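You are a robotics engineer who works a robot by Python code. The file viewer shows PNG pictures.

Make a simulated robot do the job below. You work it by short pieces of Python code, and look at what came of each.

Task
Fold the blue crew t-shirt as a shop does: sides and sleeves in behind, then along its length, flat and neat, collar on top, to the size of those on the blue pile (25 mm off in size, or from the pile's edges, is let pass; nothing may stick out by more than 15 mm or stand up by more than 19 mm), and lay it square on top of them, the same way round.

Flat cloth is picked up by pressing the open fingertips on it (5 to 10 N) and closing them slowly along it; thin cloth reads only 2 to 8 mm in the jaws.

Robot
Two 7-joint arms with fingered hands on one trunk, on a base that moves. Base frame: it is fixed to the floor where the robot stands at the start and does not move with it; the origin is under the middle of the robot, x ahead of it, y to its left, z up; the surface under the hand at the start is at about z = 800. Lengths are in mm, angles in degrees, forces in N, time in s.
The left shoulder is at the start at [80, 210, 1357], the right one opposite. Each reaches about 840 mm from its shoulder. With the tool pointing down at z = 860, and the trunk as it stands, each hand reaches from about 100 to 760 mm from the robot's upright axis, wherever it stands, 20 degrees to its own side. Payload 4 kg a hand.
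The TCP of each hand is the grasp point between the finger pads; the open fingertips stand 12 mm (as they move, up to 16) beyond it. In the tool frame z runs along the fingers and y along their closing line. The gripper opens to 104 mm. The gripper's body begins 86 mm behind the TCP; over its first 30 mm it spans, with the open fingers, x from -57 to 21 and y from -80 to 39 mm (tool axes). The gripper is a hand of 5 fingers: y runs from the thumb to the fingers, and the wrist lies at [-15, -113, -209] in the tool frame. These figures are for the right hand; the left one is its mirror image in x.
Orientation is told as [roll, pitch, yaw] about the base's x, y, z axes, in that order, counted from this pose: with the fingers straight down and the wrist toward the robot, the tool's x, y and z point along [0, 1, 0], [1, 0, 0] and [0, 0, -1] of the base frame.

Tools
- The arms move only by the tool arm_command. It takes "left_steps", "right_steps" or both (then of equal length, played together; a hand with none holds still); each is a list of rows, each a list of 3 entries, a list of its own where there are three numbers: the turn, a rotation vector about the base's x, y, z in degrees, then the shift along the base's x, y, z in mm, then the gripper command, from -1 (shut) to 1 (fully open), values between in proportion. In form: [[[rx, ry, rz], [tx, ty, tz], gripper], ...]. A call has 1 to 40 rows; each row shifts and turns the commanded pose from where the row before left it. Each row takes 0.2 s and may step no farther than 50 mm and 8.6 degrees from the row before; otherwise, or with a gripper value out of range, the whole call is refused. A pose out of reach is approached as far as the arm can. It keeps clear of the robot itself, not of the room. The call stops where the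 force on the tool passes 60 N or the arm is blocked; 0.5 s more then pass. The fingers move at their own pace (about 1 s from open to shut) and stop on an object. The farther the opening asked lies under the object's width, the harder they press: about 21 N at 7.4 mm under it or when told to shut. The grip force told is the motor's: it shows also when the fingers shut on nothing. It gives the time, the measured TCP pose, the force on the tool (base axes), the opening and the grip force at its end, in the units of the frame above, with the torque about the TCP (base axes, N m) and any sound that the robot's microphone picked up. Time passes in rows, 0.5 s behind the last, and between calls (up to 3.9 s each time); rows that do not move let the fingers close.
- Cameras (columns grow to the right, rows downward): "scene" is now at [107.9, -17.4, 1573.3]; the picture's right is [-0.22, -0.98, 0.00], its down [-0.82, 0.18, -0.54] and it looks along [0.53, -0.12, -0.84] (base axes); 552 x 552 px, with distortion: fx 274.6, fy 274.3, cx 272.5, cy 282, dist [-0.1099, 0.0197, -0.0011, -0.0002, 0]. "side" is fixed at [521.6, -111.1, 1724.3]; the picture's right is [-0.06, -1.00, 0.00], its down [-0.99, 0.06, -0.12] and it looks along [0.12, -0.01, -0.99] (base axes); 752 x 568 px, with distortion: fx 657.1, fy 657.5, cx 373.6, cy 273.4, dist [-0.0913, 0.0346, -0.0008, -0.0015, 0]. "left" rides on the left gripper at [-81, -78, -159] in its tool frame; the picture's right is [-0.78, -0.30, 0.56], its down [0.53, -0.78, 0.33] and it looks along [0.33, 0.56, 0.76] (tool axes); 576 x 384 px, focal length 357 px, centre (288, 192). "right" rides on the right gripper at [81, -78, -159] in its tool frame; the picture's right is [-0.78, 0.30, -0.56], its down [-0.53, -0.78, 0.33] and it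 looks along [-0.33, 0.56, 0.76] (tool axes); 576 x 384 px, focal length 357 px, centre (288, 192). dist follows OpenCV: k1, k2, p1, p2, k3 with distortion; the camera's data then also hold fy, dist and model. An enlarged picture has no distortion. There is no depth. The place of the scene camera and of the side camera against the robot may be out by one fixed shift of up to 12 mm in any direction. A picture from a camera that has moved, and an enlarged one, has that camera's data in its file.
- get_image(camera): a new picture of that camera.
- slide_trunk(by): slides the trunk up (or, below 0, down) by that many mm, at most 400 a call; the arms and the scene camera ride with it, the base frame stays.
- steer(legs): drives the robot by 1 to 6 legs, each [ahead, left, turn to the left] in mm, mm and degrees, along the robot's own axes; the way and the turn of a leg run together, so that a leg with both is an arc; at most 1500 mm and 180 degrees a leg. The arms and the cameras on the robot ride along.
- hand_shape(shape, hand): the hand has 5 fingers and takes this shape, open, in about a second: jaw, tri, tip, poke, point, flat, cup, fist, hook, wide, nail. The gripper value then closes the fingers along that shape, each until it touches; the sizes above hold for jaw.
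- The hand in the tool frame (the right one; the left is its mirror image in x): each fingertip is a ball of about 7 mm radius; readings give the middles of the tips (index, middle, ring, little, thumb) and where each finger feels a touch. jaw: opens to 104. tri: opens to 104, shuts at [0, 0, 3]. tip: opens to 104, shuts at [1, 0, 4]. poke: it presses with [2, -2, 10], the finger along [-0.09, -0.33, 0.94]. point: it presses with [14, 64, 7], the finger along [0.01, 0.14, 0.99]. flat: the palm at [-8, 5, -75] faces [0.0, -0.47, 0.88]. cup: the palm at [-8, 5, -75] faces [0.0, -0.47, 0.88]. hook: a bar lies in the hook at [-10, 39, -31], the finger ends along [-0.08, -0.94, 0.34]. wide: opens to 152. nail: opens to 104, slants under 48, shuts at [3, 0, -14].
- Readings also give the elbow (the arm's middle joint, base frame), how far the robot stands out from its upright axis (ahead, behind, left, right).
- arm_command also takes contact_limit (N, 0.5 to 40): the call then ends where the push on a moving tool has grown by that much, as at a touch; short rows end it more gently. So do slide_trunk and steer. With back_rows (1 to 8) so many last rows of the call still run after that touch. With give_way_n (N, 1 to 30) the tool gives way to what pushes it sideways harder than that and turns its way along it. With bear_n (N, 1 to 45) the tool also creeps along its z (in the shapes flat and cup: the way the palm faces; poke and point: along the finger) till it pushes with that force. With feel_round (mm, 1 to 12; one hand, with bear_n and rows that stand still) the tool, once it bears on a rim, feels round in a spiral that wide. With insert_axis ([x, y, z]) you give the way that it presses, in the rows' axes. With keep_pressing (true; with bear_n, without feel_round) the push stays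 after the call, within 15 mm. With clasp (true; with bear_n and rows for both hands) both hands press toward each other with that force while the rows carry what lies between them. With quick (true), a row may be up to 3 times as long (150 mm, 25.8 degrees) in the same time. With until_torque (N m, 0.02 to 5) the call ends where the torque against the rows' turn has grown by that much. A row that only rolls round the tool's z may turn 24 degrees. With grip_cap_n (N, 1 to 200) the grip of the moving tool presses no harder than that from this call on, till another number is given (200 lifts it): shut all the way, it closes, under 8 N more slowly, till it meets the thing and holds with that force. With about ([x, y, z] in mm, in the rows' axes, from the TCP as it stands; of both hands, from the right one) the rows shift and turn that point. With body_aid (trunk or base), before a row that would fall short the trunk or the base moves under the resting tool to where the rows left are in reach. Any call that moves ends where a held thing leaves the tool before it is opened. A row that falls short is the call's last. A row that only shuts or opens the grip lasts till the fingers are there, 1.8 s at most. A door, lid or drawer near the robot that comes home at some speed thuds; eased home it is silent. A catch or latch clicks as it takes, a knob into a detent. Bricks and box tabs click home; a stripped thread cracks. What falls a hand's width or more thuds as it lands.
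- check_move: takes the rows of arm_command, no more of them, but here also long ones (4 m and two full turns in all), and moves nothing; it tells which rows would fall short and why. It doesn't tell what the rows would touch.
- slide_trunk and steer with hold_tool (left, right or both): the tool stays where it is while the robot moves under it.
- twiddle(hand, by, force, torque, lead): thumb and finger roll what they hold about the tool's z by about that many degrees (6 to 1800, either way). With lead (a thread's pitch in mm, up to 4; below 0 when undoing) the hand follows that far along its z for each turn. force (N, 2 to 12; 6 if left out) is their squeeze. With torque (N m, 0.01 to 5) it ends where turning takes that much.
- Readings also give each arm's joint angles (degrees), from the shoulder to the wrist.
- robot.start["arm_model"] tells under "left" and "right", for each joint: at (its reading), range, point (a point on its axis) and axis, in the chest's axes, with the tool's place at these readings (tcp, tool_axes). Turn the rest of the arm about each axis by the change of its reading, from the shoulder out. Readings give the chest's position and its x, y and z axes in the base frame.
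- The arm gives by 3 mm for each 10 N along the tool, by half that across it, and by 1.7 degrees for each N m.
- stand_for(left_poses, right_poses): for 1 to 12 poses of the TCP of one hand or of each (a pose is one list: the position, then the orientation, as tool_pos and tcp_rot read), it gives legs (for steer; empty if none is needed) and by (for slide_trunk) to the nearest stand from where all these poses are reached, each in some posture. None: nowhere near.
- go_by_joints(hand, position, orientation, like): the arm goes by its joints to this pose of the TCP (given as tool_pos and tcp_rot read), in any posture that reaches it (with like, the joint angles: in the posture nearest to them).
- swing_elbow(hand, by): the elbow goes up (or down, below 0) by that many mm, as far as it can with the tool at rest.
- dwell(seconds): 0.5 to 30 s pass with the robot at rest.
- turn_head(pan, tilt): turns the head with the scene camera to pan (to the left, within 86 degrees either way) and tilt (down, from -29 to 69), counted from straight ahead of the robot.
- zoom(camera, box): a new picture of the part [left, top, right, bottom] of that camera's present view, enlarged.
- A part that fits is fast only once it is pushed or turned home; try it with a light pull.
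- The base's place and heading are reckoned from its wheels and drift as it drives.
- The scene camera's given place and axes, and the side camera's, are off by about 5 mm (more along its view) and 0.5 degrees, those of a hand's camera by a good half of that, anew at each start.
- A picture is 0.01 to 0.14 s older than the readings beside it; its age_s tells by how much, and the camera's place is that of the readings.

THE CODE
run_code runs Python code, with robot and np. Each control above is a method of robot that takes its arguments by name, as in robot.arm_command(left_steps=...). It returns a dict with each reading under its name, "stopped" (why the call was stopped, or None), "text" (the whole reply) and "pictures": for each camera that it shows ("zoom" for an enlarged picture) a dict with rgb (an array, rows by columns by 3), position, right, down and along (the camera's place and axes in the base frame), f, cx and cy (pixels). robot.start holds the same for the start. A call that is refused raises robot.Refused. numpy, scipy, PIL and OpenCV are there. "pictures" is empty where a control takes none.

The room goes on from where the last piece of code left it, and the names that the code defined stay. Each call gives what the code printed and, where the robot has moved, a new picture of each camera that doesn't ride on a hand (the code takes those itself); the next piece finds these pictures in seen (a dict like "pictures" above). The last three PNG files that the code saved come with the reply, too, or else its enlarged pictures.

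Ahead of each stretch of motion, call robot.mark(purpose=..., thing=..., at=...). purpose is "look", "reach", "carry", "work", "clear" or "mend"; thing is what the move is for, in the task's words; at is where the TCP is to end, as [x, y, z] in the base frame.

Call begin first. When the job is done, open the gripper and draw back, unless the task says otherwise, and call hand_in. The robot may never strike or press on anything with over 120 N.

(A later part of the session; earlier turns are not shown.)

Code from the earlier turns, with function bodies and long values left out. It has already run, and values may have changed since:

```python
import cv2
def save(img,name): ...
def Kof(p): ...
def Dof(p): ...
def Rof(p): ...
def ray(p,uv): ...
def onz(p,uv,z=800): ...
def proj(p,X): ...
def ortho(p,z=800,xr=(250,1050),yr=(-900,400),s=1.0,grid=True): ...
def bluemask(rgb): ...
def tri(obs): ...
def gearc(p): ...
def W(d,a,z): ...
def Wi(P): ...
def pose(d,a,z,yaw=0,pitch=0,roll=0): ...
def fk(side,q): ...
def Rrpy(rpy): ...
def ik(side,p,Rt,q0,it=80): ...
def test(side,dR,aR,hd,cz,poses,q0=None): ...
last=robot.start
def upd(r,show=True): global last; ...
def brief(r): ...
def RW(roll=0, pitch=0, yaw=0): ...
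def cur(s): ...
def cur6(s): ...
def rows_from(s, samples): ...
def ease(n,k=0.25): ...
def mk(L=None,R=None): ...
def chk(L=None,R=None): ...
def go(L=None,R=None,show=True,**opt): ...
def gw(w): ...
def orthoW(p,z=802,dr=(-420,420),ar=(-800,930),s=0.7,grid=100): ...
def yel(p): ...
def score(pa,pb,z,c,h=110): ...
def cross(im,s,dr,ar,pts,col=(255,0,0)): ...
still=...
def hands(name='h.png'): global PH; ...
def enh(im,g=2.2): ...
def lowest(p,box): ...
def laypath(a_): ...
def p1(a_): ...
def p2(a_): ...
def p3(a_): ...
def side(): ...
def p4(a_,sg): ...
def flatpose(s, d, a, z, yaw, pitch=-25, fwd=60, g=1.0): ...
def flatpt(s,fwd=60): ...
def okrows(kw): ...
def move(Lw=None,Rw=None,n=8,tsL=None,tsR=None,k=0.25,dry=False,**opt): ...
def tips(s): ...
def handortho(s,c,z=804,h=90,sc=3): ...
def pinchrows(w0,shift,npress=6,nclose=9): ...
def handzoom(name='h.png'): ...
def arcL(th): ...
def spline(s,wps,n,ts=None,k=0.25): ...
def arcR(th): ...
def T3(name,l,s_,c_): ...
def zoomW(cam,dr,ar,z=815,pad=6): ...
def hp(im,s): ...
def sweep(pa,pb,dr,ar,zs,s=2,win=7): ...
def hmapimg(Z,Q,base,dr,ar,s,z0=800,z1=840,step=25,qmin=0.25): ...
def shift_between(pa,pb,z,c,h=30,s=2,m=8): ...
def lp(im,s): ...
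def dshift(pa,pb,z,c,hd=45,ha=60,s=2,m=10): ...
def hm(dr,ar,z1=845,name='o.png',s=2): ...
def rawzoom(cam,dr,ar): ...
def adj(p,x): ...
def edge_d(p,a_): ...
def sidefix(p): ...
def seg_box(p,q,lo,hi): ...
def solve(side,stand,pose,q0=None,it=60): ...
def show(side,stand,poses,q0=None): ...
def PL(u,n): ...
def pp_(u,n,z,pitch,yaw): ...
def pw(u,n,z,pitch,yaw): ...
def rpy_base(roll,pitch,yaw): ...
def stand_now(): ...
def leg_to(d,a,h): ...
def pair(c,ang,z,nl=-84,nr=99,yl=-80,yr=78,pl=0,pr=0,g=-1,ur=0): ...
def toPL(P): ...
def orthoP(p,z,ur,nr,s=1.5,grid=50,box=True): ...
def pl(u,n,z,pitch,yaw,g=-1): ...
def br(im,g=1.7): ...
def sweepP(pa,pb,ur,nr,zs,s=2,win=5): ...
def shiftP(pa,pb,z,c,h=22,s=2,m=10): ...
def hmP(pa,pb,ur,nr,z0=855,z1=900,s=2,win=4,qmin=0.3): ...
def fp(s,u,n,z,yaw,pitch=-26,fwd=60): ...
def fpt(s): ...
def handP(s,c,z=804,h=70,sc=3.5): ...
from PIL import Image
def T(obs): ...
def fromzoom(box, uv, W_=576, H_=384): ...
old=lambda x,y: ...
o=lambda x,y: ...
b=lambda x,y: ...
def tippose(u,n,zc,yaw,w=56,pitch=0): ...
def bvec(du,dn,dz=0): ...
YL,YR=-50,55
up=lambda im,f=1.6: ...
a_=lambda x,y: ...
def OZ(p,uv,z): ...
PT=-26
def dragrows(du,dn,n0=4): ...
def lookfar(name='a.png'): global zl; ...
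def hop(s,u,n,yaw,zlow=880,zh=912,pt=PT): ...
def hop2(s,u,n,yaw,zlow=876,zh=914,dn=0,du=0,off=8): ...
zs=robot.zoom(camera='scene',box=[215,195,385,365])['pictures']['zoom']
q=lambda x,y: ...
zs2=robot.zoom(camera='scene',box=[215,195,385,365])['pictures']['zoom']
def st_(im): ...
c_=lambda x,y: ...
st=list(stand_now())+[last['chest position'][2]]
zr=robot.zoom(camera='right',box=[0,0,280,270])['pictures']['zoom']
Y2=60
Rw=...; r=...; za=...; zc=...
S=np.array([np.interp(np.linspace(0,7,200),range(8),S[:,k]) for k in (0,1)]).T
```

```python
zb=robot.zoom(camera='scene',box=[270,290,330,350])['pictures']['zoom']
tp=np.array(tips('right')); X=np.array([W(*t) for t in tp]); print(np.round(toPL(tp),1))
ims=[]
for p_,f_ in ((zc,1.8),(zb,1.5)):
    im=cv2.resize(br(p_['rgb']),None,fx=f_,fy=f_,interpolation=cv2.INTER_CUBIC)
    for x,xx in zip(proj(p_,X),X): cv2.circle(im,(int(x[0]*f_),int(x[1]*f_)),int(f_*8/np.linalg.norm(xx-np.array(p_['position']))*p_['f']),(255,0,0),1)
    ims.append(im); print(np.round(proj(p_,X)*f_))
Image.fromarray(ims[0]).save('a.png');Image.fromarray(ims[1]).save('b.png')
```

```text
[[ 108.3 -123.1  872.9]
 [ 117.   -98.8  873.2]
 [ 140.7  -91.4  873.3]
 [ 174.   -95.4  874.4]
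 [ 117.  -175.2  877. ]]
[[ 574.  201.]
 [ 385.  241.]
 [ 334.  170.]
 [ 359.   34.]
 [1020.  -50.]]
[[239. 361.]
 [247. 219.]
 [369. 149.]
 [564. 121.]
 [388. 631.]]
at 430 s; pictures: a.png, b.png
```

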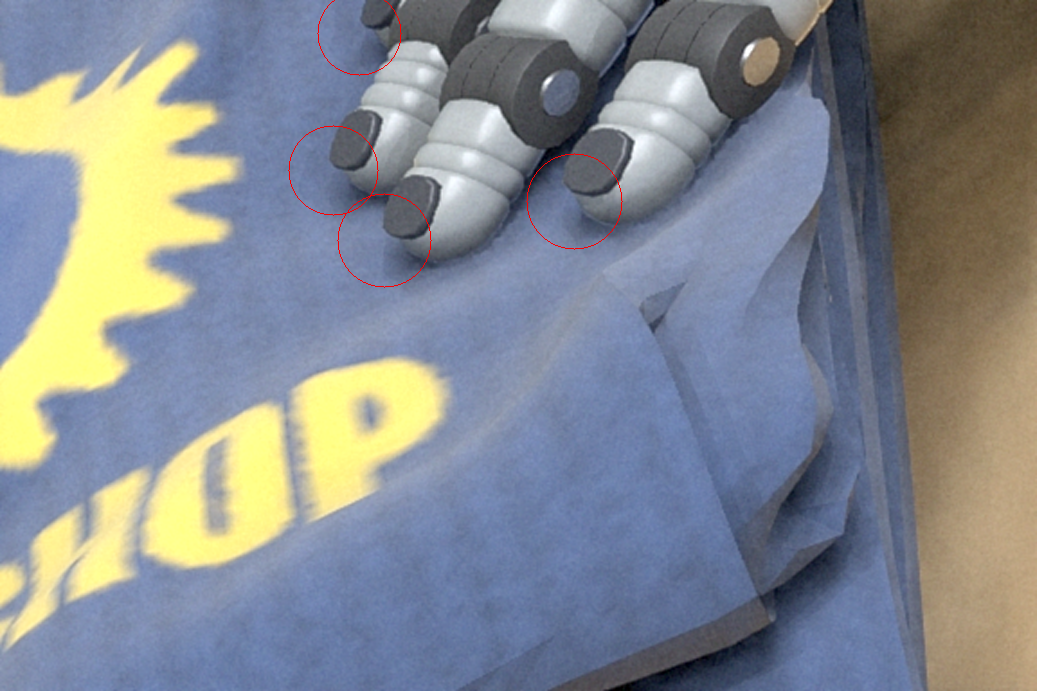

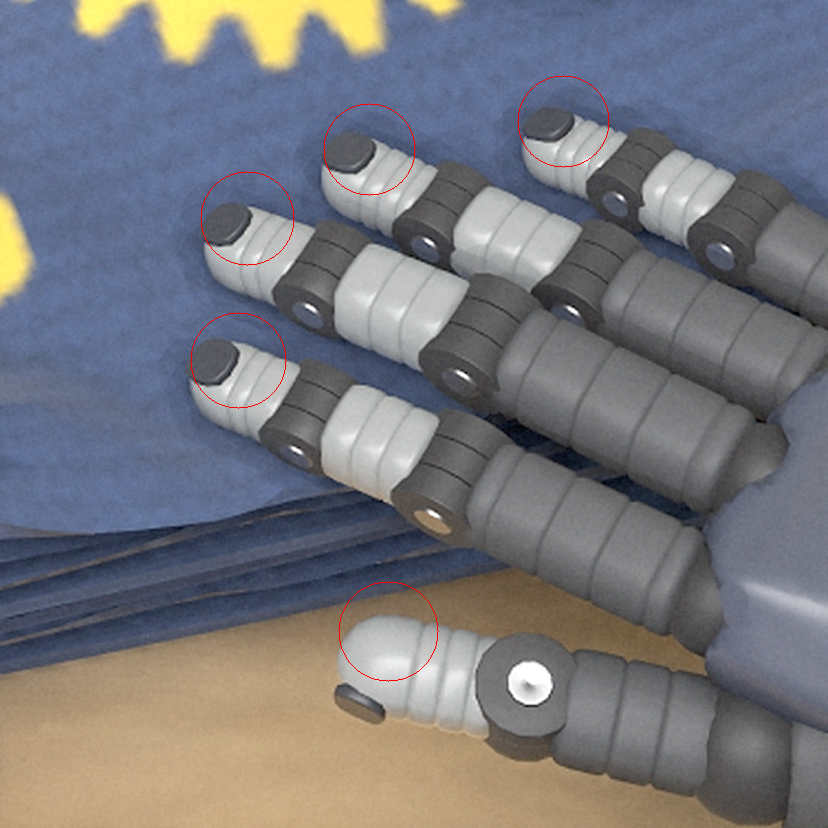

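```python
b15=lambda x,y:(x/1.5,y/1.5)
print('index',T([(zb,b15(235,387)),(zc,c_(624,176))]),'true',np.round(toPL(tp)[0],1))
print('middle',T([(zb,b15(248,247)),(zc,c_(436,215))]),'true',np.round(toPL(tp)[1],1))
c=fpt('right')
Rw=[fp('right',c[0],c[1],c[2]+34,Y2,PT),fp('right',c[0]+25,c[1]+5,940,Y2,PT),fp('right',215,-125,945,Y2,PT)]
robot.mark(purpose='clear',thing='hand off the folded blue crew t-shirt',at=list(map(float,W(*Rw[-1][:3]))))
r=move(None,Rw,n=7); print(fpt('right'))
zc=robot.zoom(camera='left',box=[434,37,542,129])['pictures']['zoom']
za=robot.zoom(camera='scene',box=[236,298,286,348])['pictures']['zoom']
zr=robot.zoom(camera='right',box=[0,0,320,260])['pictures']['zoom']
Image.fromarray(cv2.resize(st_(zc['rgb']),None,fx=1.8,fy=1.8,interpolation=cv2.INTER_CUBIC)).save('a.png')
Image.fromarray(cv2.resize(st_(za['rgb']),None,fx=1.6,fy=1.6,interpolation=cv2.INTER_CUBIC)).save('b.png')
Image.fromarray(up(zr['rgb'],1.8)).save('c.png'); print(toPL(Wi(zr['position'])))
```

```text
index (array([ 105.8, -129.3,  875.6]), [np.float64(2.5), np.float64(2.9)]) true [ 108.3 -123.1  872.9]
middle (array([ 115.1, -105.6,  875.5]), [np.float64(2.9), np.float64(3.2)]) true [117.  -98.8 873.2]
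t 431.8 stopped None base [179.5, -778.8, -7.6] chest [180.6, -777.5, 1218.2]
  left dAz [-119.3  -87.7  992.8] rot [0.1, -21.9, -56.0] F [-3.2, 0.9, 0.7] w 96.0 g 0.0 q [  53.   15.   -4.  118.   72. -115.  -53.] elb [-366. -106.  923.]
  right dAz [ -90.3 -513.6  876.9] rot [0.6, -23.2, 49.2] F [1.1, 0.8, -0.8] w 0.0 g 0.1 q [  84.   -9.  -48.  112.   55. -103.  -78.] elb [-400. -518.  923.]
[ 215.5 -125.4  934.7]
[[ 266.  -307.   993.6]]
at 432 s; pictures: scene, side, a.png, b.png, c.png
```

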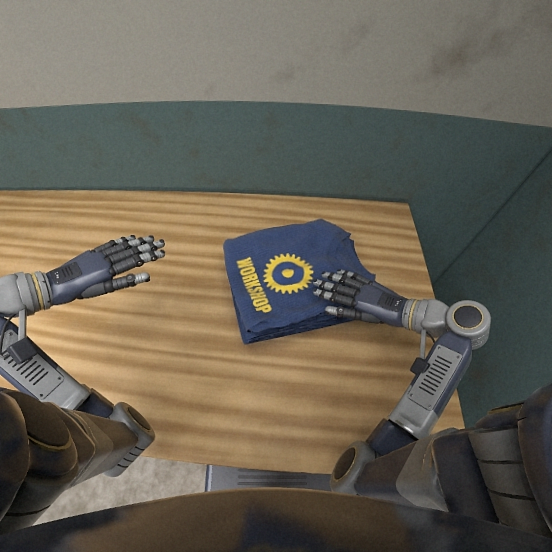

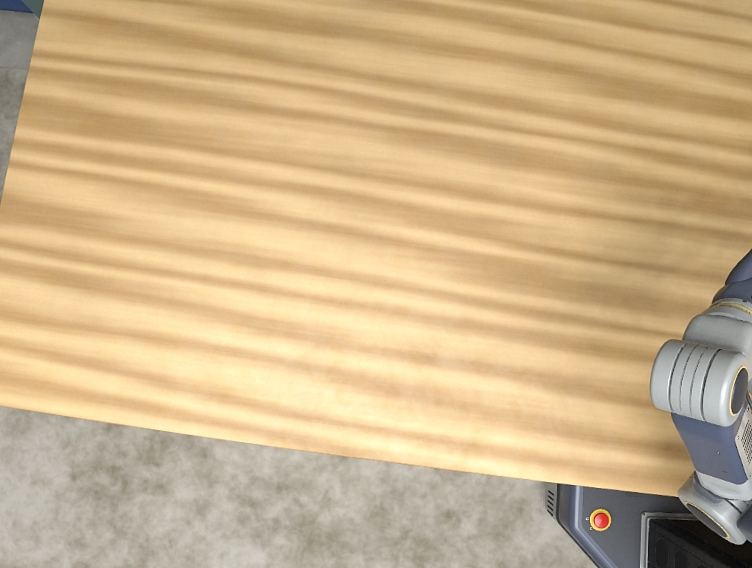

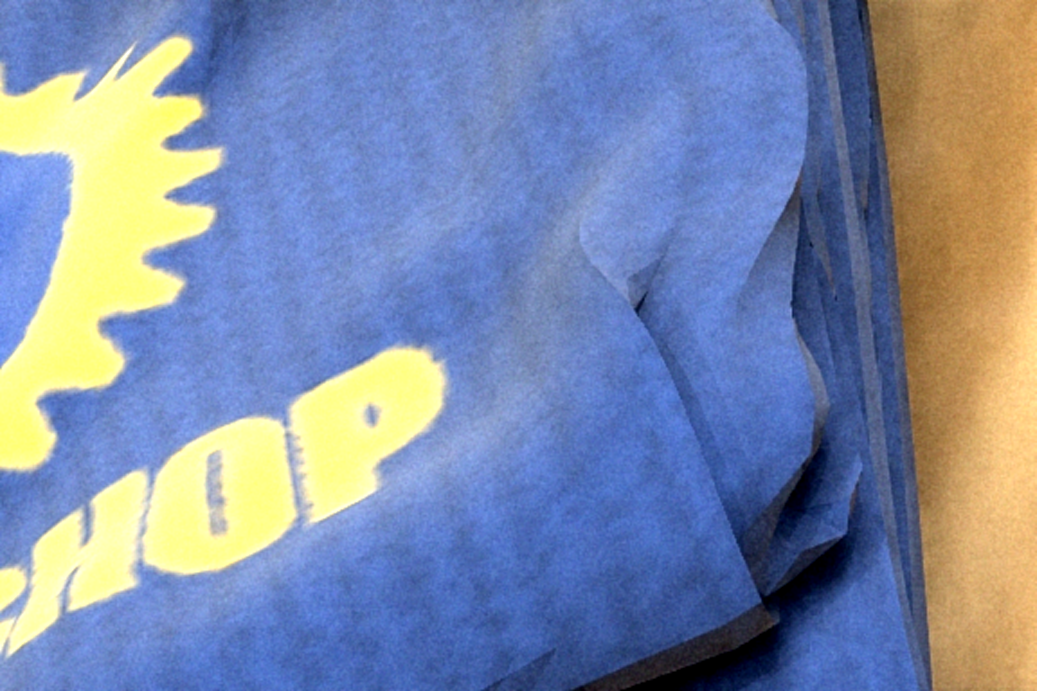

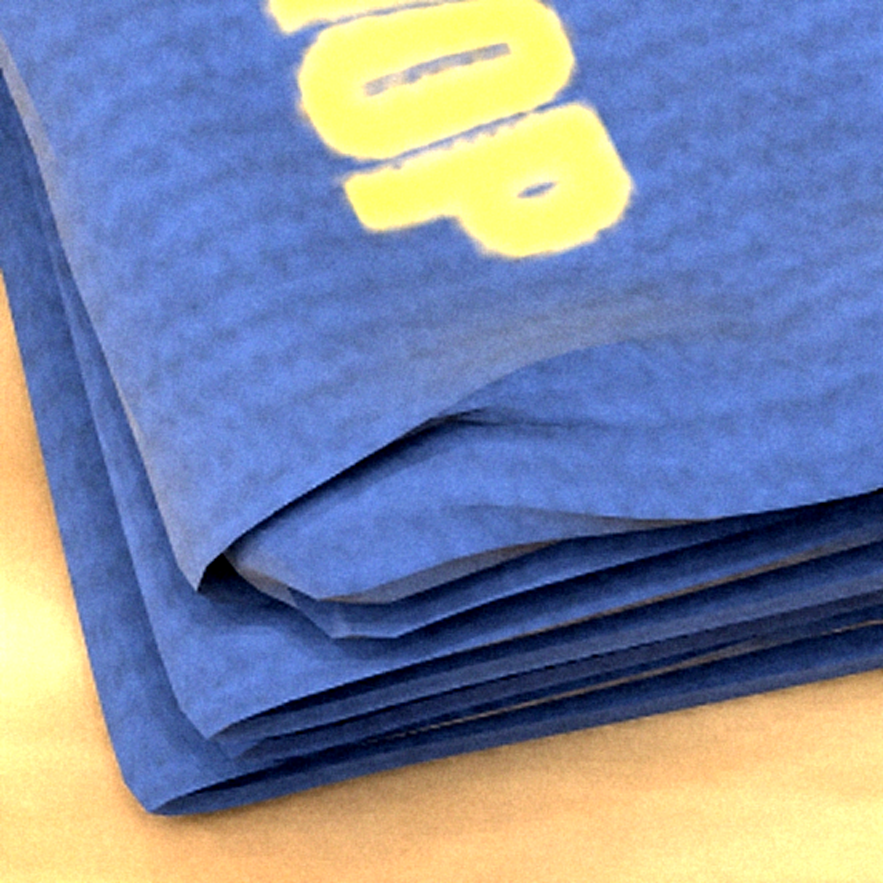

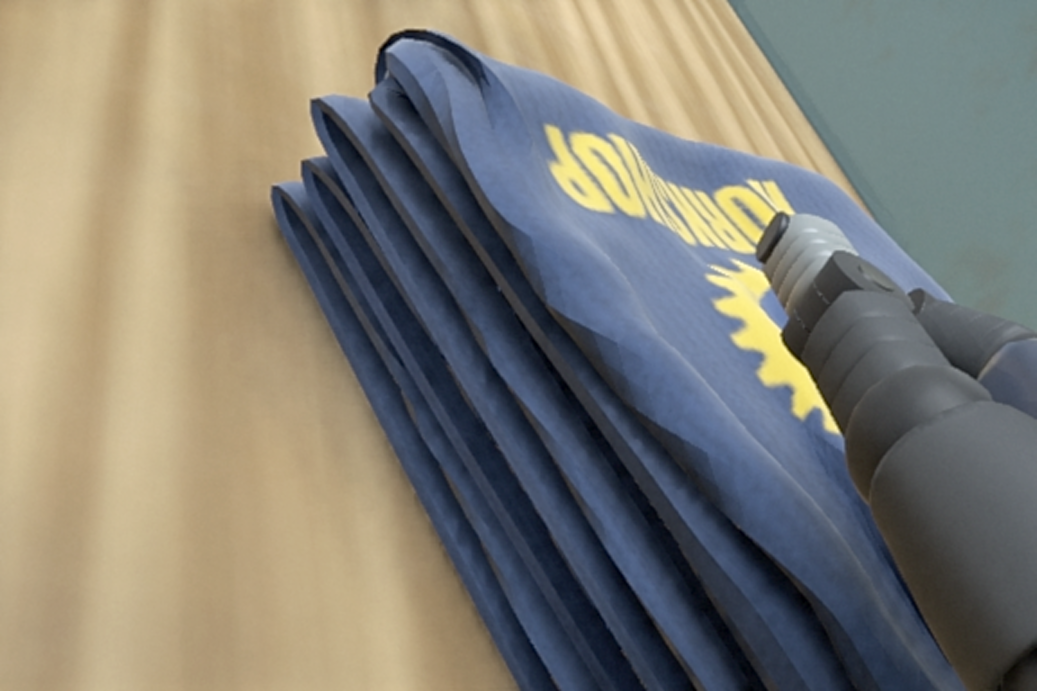

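```python
print('junction L',T([(za,q(437,420)),(zc,c_(636,308))]))
zd=robot.zoom(camera='right',box=[90,0,210,80])['pictures']['zoom']
Image.fromarray(cv2.resize(st_(zd['rgb']),None,fx=1.8,fy=1.8,interpolation=cv2.INTER_CUBIC)).save('a.png')
S=np.array([(200,588),(222,552),(290,510),(370,462),(437,420),(520,372),(620,342),(680,340)],float); S=np.array([np.interp(np.linspace(0,7,200),range(8),S[:,k]) for k in (0,1)]).T
for p_ in [(380,48),(395,33),(420,30),(450,38),(475,55),(490,75)]:
    res=[T([(za,q(*s)),(zr,c_(*p_))]) for s in S]; i=int(np.argmin([sum(x[1]) for x in res])); print(p_,res[i])
print('P foot R',T([(za,q(368,232)),(zr,c_(545,126))]),'P hole R',T([(za,q(537,190)),(zr,c_(575,190))]))
print('pile corner',T([(za,q(208,738)),(zr,c_(311,100))]),'bottom',T([(za,q(155,813)),(zr,c_(272,190))]))
```

```text
junction L (array([  45.7, -133.1,  897.4]), [np.float64(7.8), np.float64(8.1)])
(380, 48) (array([  16.5, -132.6,  873.1]), [np.float64(0.3), np.float64(0.1)])
(395, 33) (array([  20.7, -133.5,  880.9]), [np.float64(0.3), np.float64(0.0)])
(420, 30) (array([  29.6, -133.6,  888.4]), [np.float64(0.5), np.float64(0.1)])
(450, 38) (array([  39.9, -132.2,  894. ]), [np.float64(0.3), np.float64(0.1)])
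(475, 55) (array([  48.9, -130. ,  896.1]), [np.float64(0.2), np.float64(0.1)])
(490, 75) (array([  54.9, -127.7,  895.1]), [np.float64(0.3), np.float64(0.0)])
P foot R (array([ 45.7, -95.4, 881.2]), [np.float64(9.3), np.float64(3.6)]) P hole R (array([ 68.2, -93. , 875.9]), [np.float64(6.8), np.float64(2.6)])
pile corner (array([  11.6, -143.3,  847.8]), [np.float64(8.5), np.float64(3.6)]) bottom (array([   2.6, -136.5,  807.4]), [np.float64(8.5), np.float64(3.5)])
at 432 s; pictures: a.png
```

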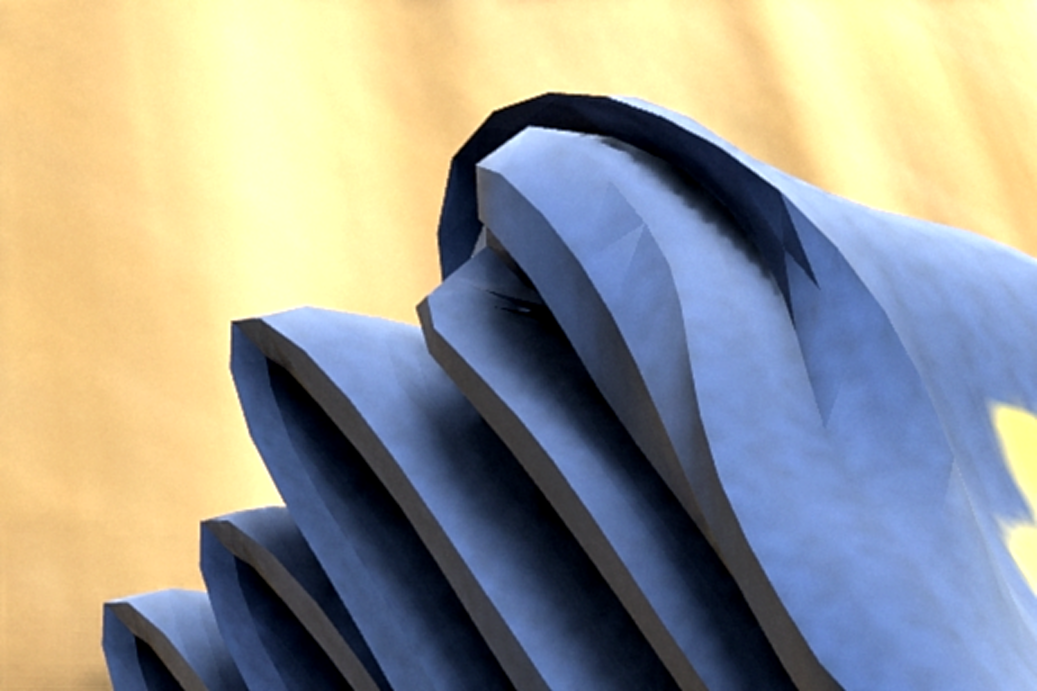

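```python
Y3=-70
Lw=[fp('left',-60,-85,975,-60,-24),fp('left',10,-104,918,Y3,PT),fp('left',14,-105,899,Y3,PT)]
Lw2=[fp('left',13,-102,889,Y3,PT),fp('left',11,-94,883,Y3,PT),fp('left',9,-87,879,Y3,PT)]
show('left',st,Lw+Lw2,np.array(last['left_joint angles']))
robot.mark(purpose='mend',thing='stroke out the pleat at the near fold corner of the blue crew t-shirt',at=list(map(float,W(*Lw2[-1][:3]))))
r=move(Lw,None,n=11,tsL=[0,4,8,10])
if r is not None:
    print(fpt('left'),np.round(toPL(np.array(tips('left')))))
    zd=robot.zoom(camera='right',box=[60,0,300,160])['pictures']['zoom']; Image.fromarray(up(zd['rgb'],1.6)).save('a.png')
    za=robot.zoom(camera='scene',box=[216,278,296,358])['pictures']['zoom']; Image.fromarray(up(za['rgb'],1.3)).save('b.png')
```

```text
l [-136 -186  917    0  -24  -60] err 0 mg 6 body 40 [  39   -3   -4  117   66 -109  -72] elb [-425 -180  919] wr [-218  -15 1062]
l [-127 -257  859    0  -26  -70] err 0 mg 18 body 41 [ 22  -7  -3 107  63 -97 -82] elb [-449 -180  922] wr [-179  -70  997]
l [-127 -261  840    0  -26  -70] err 0 mg 22 body 46 [ 12  -8   5 104  64 -93 -84] elb [-456 -176  923] wr [-179  -74  978]
l [-124 -259  830    0  -26  -70] err 0 mg 23 body 52 [  4  -8  13 102  65 -92 -85] elb [-457 -170  923] wr [-176  -72  968]
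l [-117 -255  824    0  -26  -70] err 0 mg 24 body 56 [ -3  -6  19 100  65 -91 -86] elb [-451 -165  922] wr [-169  -68  962]
l [-111 -251  820    0  -26  -70] err 0 mg 24 body 58 [ -8  -5  25  98  65 -91 -87] elb [-445 -162  921] wr [-163  -64  958]
t 434.2 stopped None base [179.5, -778.8, -7.6] chest [180.4, -777.8, 1218.2]
  left dAz [-127.  -261.6  840. ] rot [-0.1, -25.8, -80.3] F [-4.9, 2.2, 1.5] w 96.0 g 0.1 q [ 38.  -9. -18. 105.  61. -96. -86.] elb [-451. -195.  924.]
  right dAz [ -90.4 -513.8  876.8] rot [0.5, -23.2, 49.2] F [0.9, 0.9, -1.1] w 0.0 g 0.1 q [  84.  -10.  -48.  112.   55. -103.  -78.] elb [-400. -517.  923.]
[  14.7 -105.2  899.3] [[  59. -120.  904.]
 [  71.  -97.  904.]
 [  60.  -75.  904.]
 [  33.  -54.  904.]
 [  17. -151.  907.]]
at 434 s; pictures: scene, side, a.png, b.png
```

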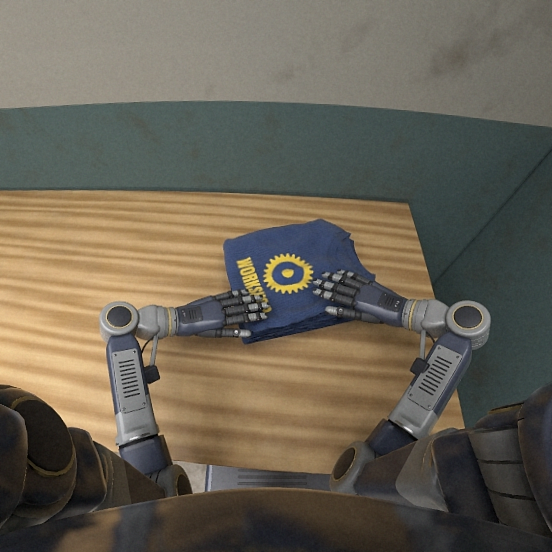

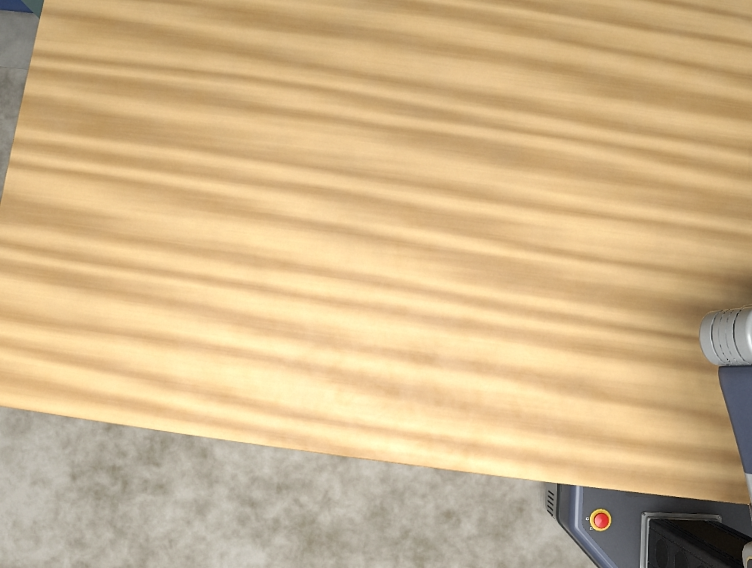

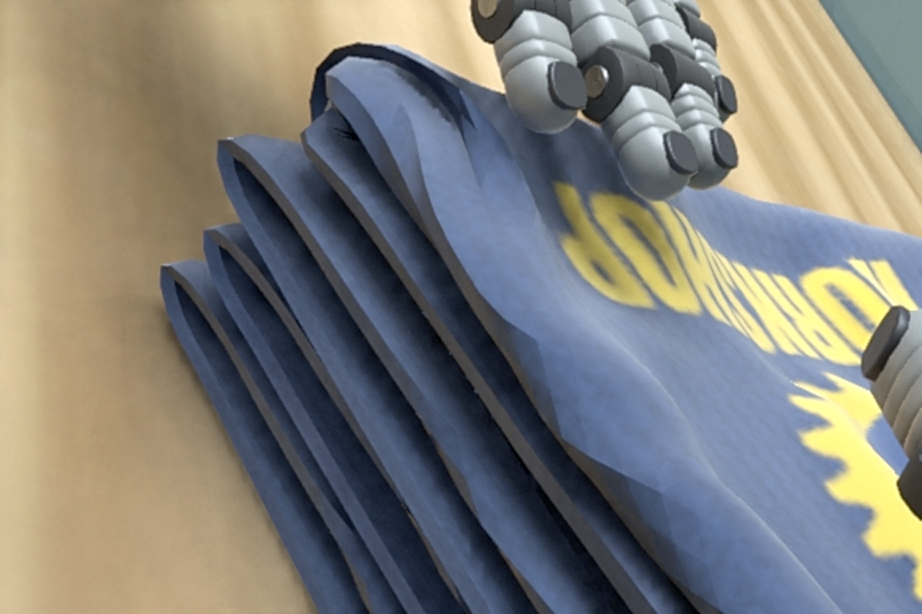

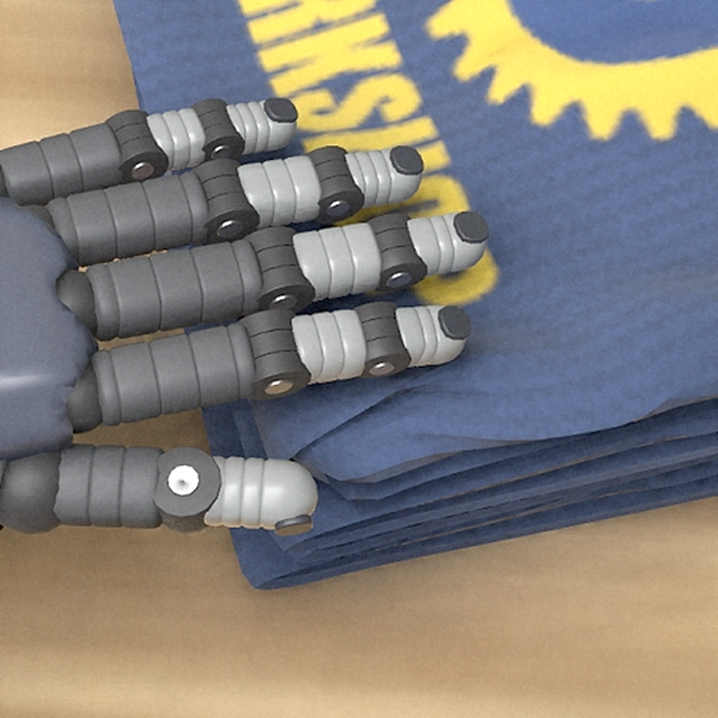

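```python
Lw2=[fp('left',14,-105,887,Y3,PT),fp('left',12,-97,882,Y3,PT),fp('left',9,-87,880,Y3,PT)]
r=move(Lw2,None,n=9); print(fpt('left'))
zd=robot.zoom(camera='right',box=[60,0,300,160])['pictures']['zoom']; Image.fromarray(up(zd['rgb'],1.6)).save('a.png')
za=robot.zoom(camera='scene',box=[216,278,296,358])['pictures']['zoom']; Image.fromarray(up(za['rgb'],1.3)).save('b.png')
```

```text
t 436.3 stopped None base [179.5, -778.8, -7.6] chest [180.5, -777.8, 1218.2]
  left dAz [-110.7 -250.4  820.2] rot [-0.3, -26.3, -80.8] F [-4.1, 1.4, 1.6] w 96.0 g 0.0 q [ 38.  -5. -17.  98.  62. -95. -89.] elb [-436. -182.  920.]
  right dAz [ -90.4 -513.8  876.7] rot [0.5, -23.2, 49.2] F [0.7, 1.5, -0.9] w 0.0 g 0.0 q [  84.  -10.  -48.  112.   55. -103.  -78.] elb [-400. -517.  923.]
[  8.6 -86.4 879.7]
at 436 s; pictures: scene, side, a.png, b.png
```

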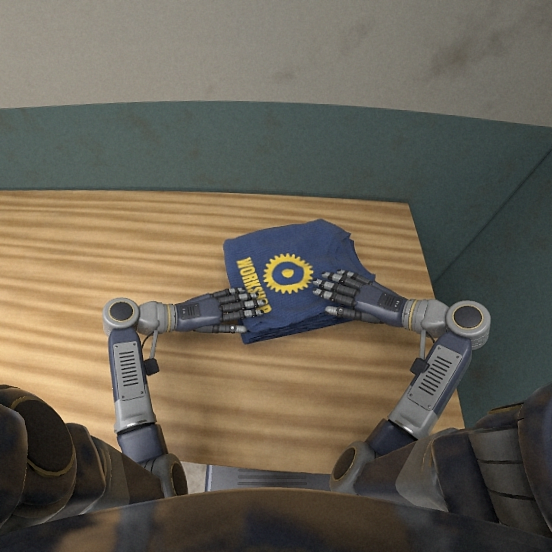

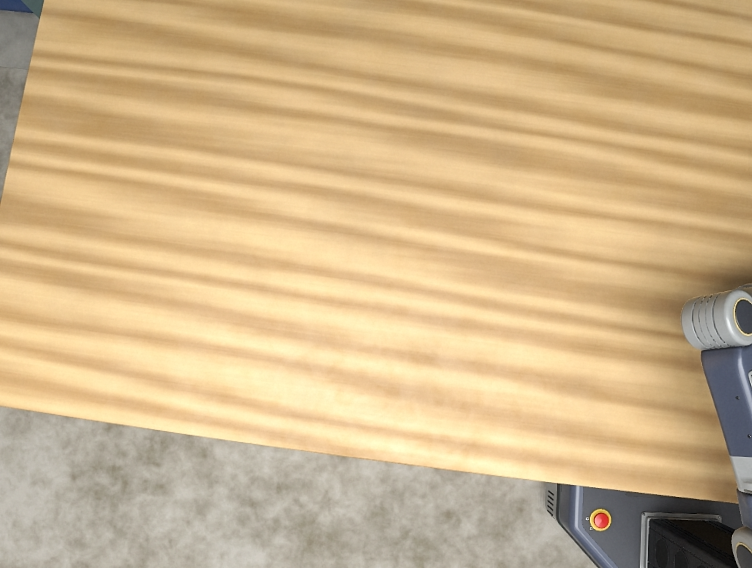

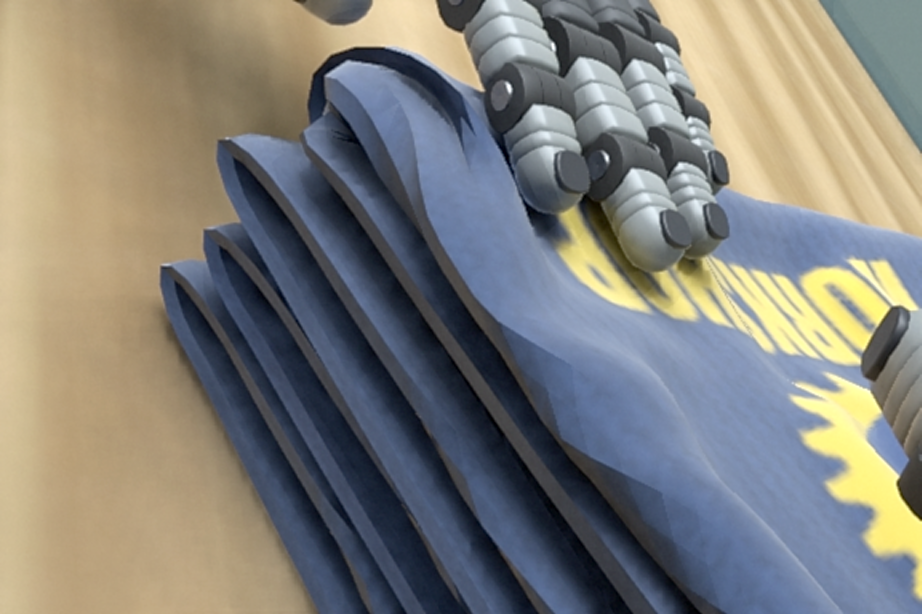

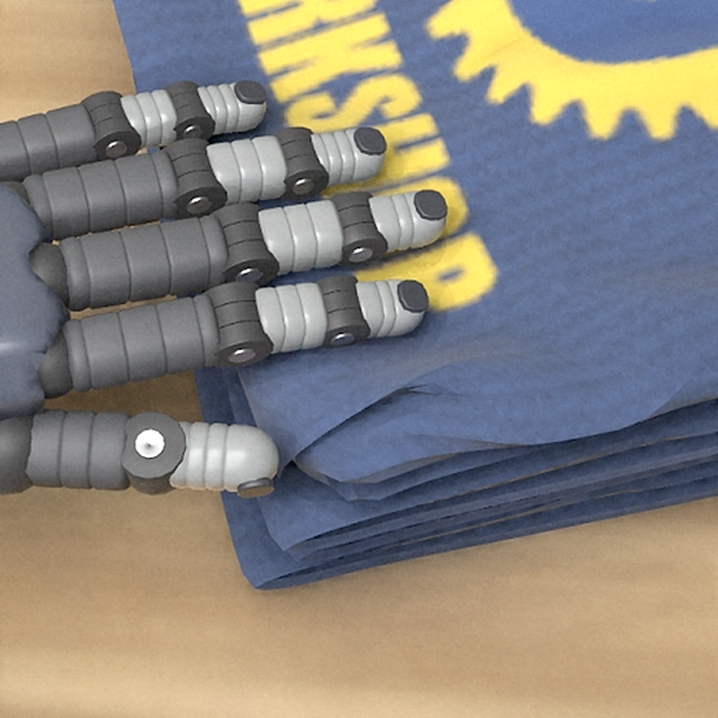

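```python
zr=robot.zoom(camera='right',box=[60,0,330,260])['pictures']['zoom']
za=robot.zoom(camera='scene',box=[236,270,336,370])['pictures']['zoom']
Image.fromarray(cv2.resize(st_(zr['rgb']),None,fx=1.8,fy=1.8,interpolation=cv2.INTER_CUBIC)).save('a.png')
Image.fromarray(cv2.resize(st_(za['rgb']),None,fx=1.6,fy=1.6,interpolation=cv2.INTER_CUBIC)).save('b.png')
Image.fromarray(hmP(za,zr,(0,230),(-160,-20),855,905,s=4,win=4,qmin=0.25)).save('c.png')
```

```text
at 436 s; pictures: a.png, b.png, c.png
```

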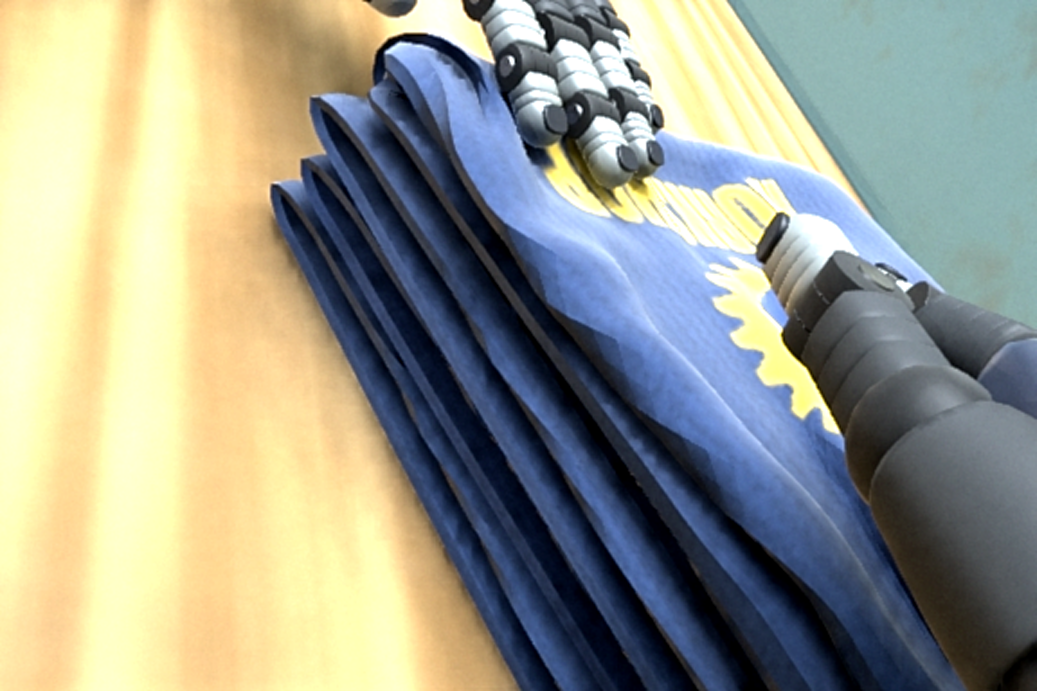

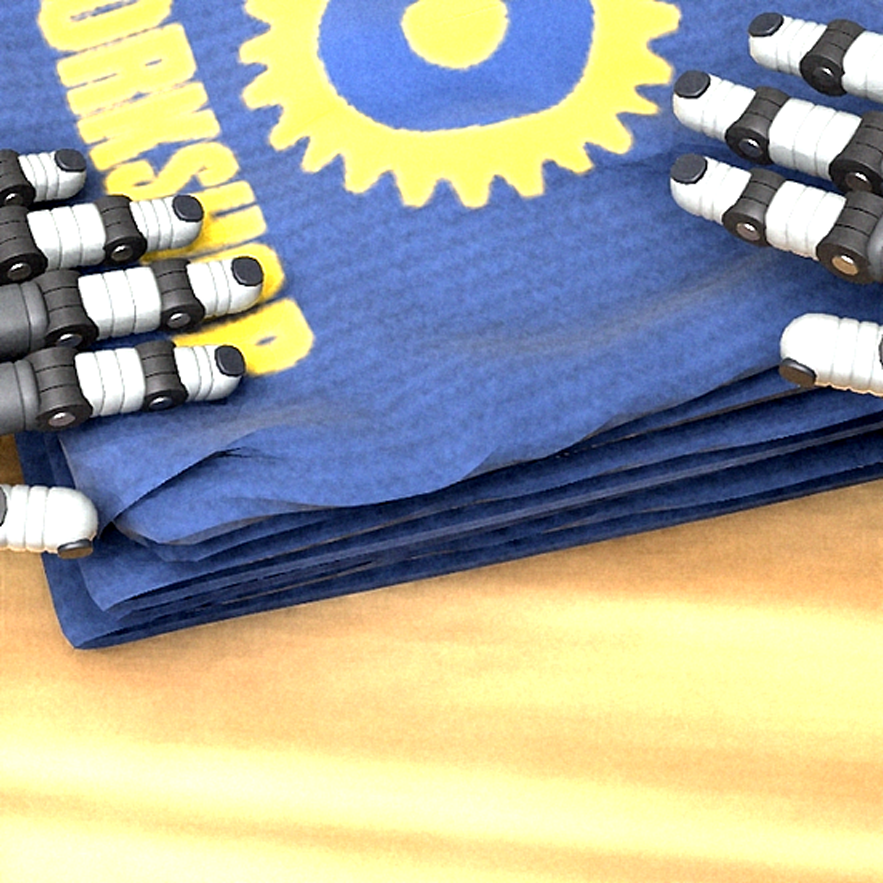

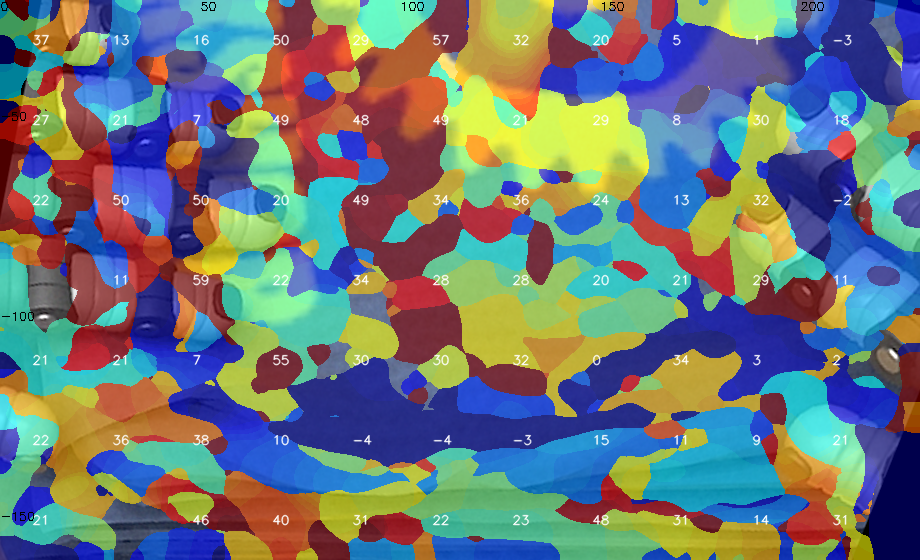

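```python
Lw=[fp('left',10,-88,897,Y3,PT),fp('left',19,-104,907,Y3,PT),fp('left',25,-114,896,Y3,PT),fp('left',24,-114,878,Y3,PT),fp('left',17,-114,872,Y3,PT),fp('left',9,-114,869,Y3,PT)]
robot.mark(purpose='mend',thing='roll out and crease the near fold corner of the blue crew t-shirt',at=list(map(float,W(*Lw[-1][:3]))))
r=move(Lw,None,n=16,tsL=[0,2,4,6,8.5,11.5,15]); print(fpt('left'))
upd(robot.arm_command(left_steps=still(1.0,32),bear_n=20)); print(fpt('left'),np.round(toPL(np.array(tips('left')))))
zd=robot.zoom(camera='right',box=[60,0,300,160])['pictures']['zoom']; i0=up(zd['rgb'],1.2)
c=fpt('left')
Lw=[fp('left',c[0],c[1],c[2]+36,Y3,PT),fp('left',c[0]-25,c[1]+4,945,Y3+3,PT),fp('left',-70,-95,965,-62,-24)]
robot.mark(purpose='clear',thing='hand off the folded blue crew t-shirt',at=list(map(float,W(*Lw[-1][:3]))))
r=move(Lw,None,n=8)
zr=robot.zoom(camera='right',box=[0,0,320,260])['pictures']['zoom']
zd=robot.zoom(camera='right',box=[60,0,300,160])['pictures']['zoom']
Image.fromarray(np.vstack([i0,up(zd['rgb'],1.2)])).save('a.png')
za=robot.zoom(camera='scene',box=[236,298,286,348])['pictures']['zoom']
Image.fromarray(cv2.resize(st_(za['rgb']),None,fx=1.6,fy=1.6,interpolation=cv2.INTER_CUBIC)).save('b.png')
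Image.fromarray(up(zr['rgb'],1.8)).save('c.png')
```

```text
t 439.9 stopped None base [179.5, -778.8, -7.6] chest [180.2, -778.0, 1218.2]
  left dAz [-136.6 -259.4  810.7] rot [0.4, -26.1, -80.7] F [-3.0, -0.6, 4.2] w 0.0 g 0.1 q [ 37. -11. -15. 101.  60. -95. -93.] elb [-460. -203.  927.]
  right dAz [ -90.5 -514.   876.7] rot [0.5, -23.2, 49.2] F [1.3, 1.5, -0.5] w 0.0 g 0.2 q [  84.  -10.  -48.  112.   55. -103.  -79.] elb [-400. -517.  923.]
[   9.3 -114.2  870.2]
t 447.0 stopped None base [179.5, -778.8, -7.6] chest [179.4, -778.1, 1218.2]
  left dAz [-136.2 -260.2  804.4] rot [1.0, -28.6, -80.9] F [-3.2, -1.1, 20.8] w 0.0 g 0.2 q [ 37. -11. -14.  98.  62. -94. -96.] elb [-461. -205.  927.]
  right dAz [ -91.1 -514.3  877. ] rot [0.5, -23.2, 49.2] F [1.6, 1.5, -0.5] w 0.0 g 0.2 q [  84.  -10.  -48.  112.   55. -103.  -79.] elb [-400. -517.  923.]
[   7.6 -114.6  865.2] [[  51. -129.  872.]
 [  63. -106.  873.]
 [  52.  -84.  872.]
 [  25.  -63.  873.]
 [   9. -161.  872.]]
t 449.2 stopped None base [179.5, -778.8, -7.6] chest [180.4, -777.7, 1218.2]
  left dAz [-149.  -176.7  897.1] rot [-1.0, -21.3, -72.4] F [-4.0, 1.1, 2.0] w 0.0 g 0.0 q [  42.   -4.   -5.  115.   63. -112.  -76.] elb [-426. -183.  919.]
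  right dAz [ -90.5 -513.8  876.9] rot [0.5, -23.2, 49.2] F [1.3, 1.4, -0.5] w 0.0 g 0.1 q [  84.   -9.  -48.  112.   55. -103.  -78.] elb [-400. -518.  923.]
at 449 s; pictures: scene, side, a.png, b.png, c.png
```

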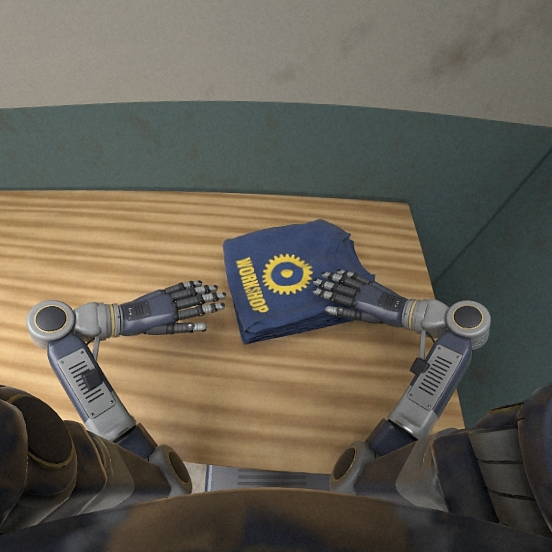

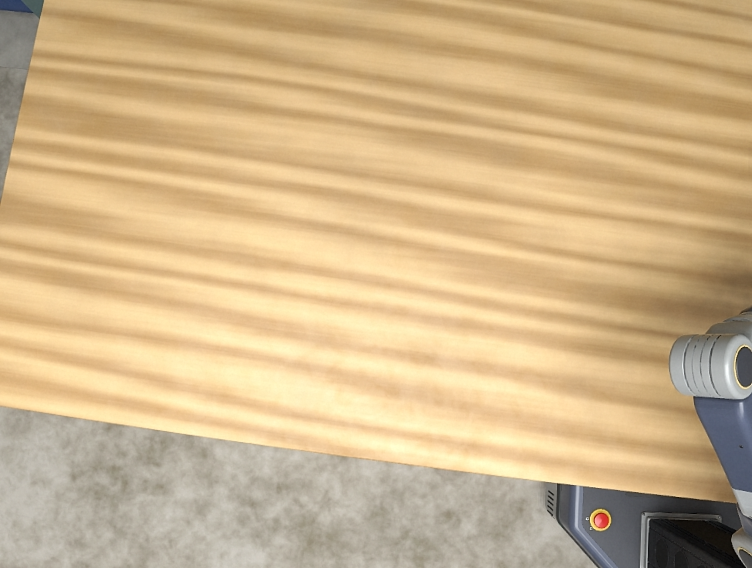

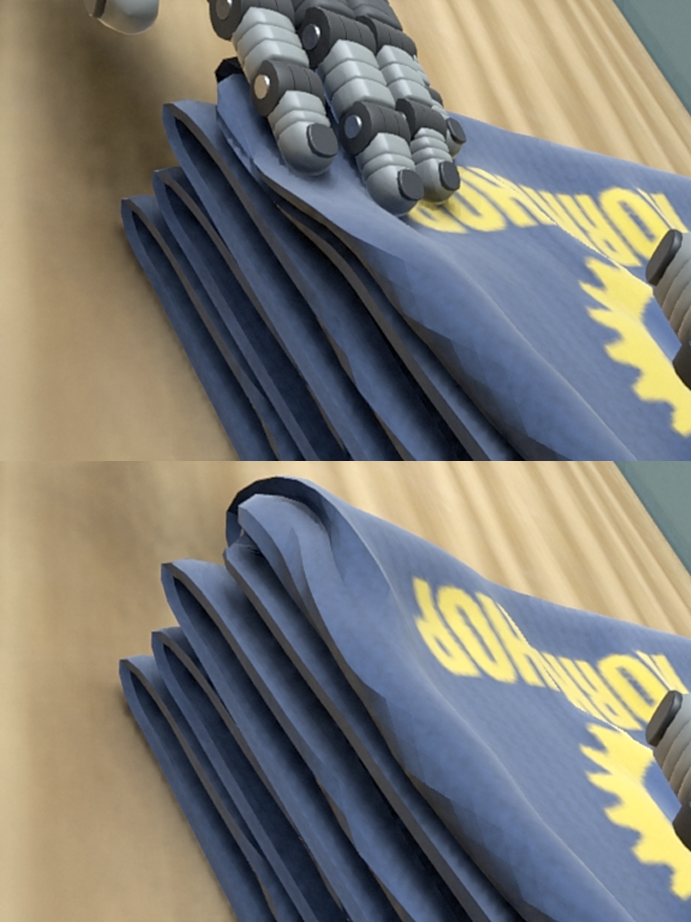

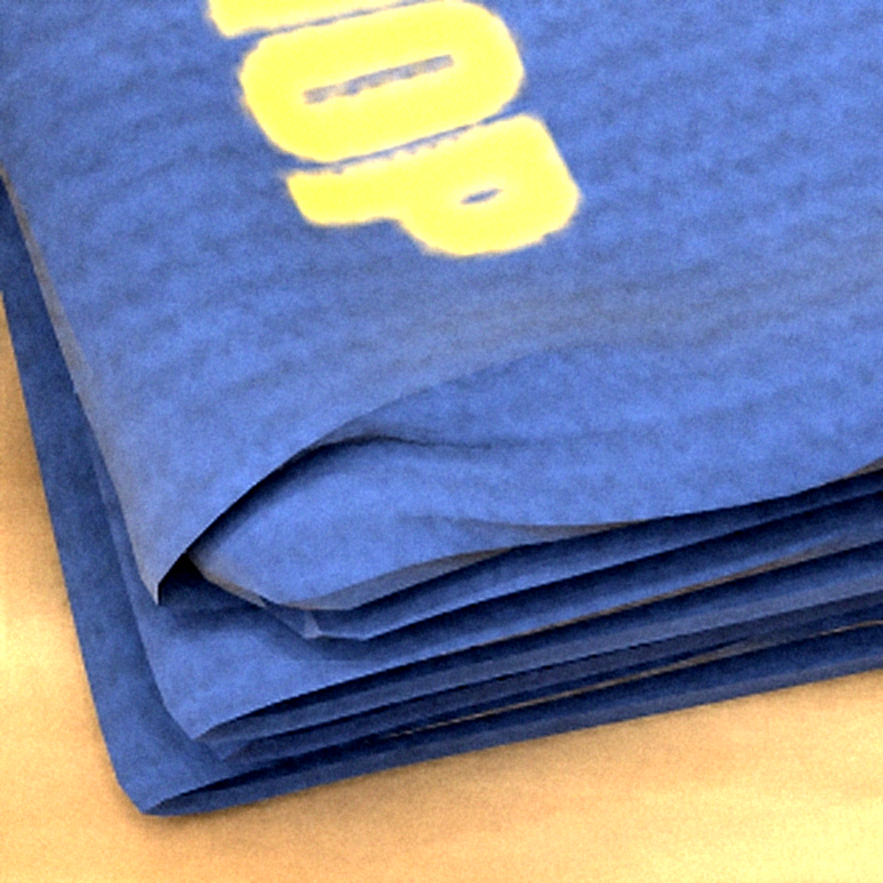

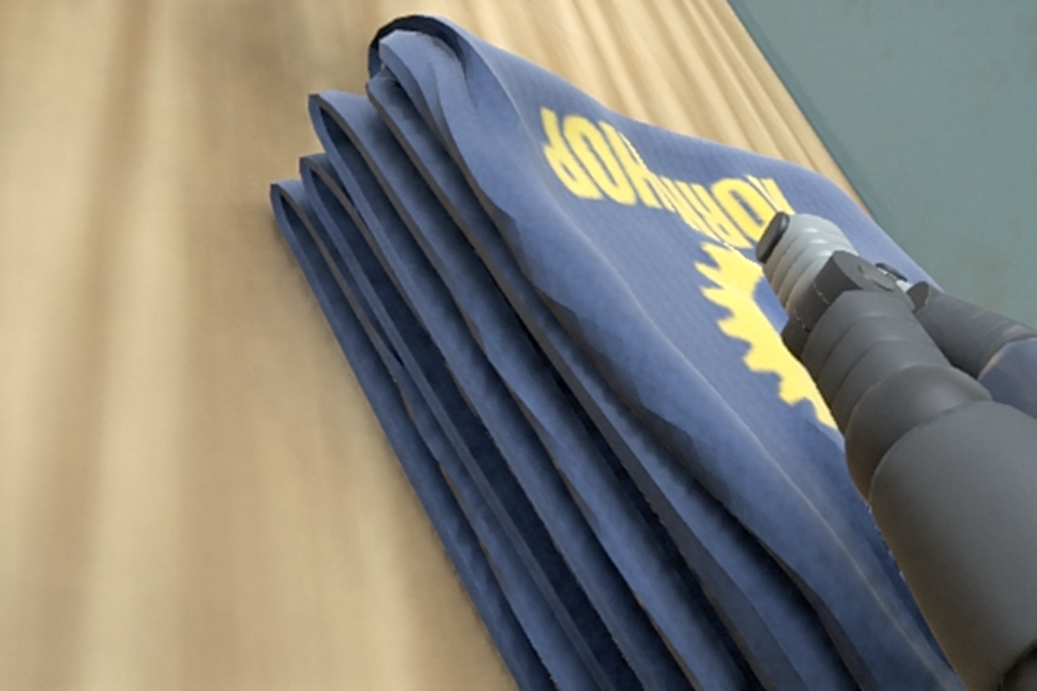

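```python
S=np.array([(160,600),(163,583),(200,540),(260,487),(320,438),(400,393),(500,358),(600,345)],float); S=np.array([np.interp(np.linspace(0,7,200),range(8),S[:,k]) for k in (0,1)]).T
for p_ in [(372,42),(388,22),(415,14),(440,19),(462,36),(485,62),(505,95)]:
    res=[T([(za,q(*s)),(zr,c_(*p_))]) for s in S]; i=int(np.argmin([sum(x[1]) for x in res])); print(p_,res[i])
zl=robot.zoom(camera='left',box=[290,20,520,200])['pictures']['zoom']; Image.fromarray(cv2.resize(st_(zl['rgb']),None,fx=1.8,fy=1.8,interpolation=cv2.INTER_CUBIC)).save('a.png'); print(toPL(Wi(zl['position'])))
zd=robot.zoom(camera='right',box=[90,0,210,80])['pictures']['zoom']
Image.fromarray(cv2.resize(st_(zd['rgb']),None,fx=1.8,fy=1.8,interpolation=cv2.INTER_CUBIC)).save('b.png')
```

```text
(372, 42) (array([  11.2, -131.8,  871.1]), [np.float64(0.2), np.float64(0.1)])
(388, 22) (array([  14.9, -132.6,  880.2]), [np.float64(0.2), np.float64(0.1)])
(415, 14) (array([  22.3, -131.7,  888.6]), [np.float64(0.1), np.float64(0.1)])
(440, 19) (array([  29.6, -129.7,  893.1]), [np.float64(0.3), np.float64(0.2)])
(462, 36) (array([  37.5, -127.3,  894.4]), [np.float64(0.3), np.float64(0.2)])
(485, 62) (array([  47.8, -125.1,  894.4]), [np.float64(0.3), np.float64(0.2)])
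(505, 95) (array([  59.8, -124.3,  893.2]), [np.float64(0.2), np.float64(0.1)])
[[-219.7 -207.2 1018.2]]
at 449 s; pictures: a.png, b.png
```

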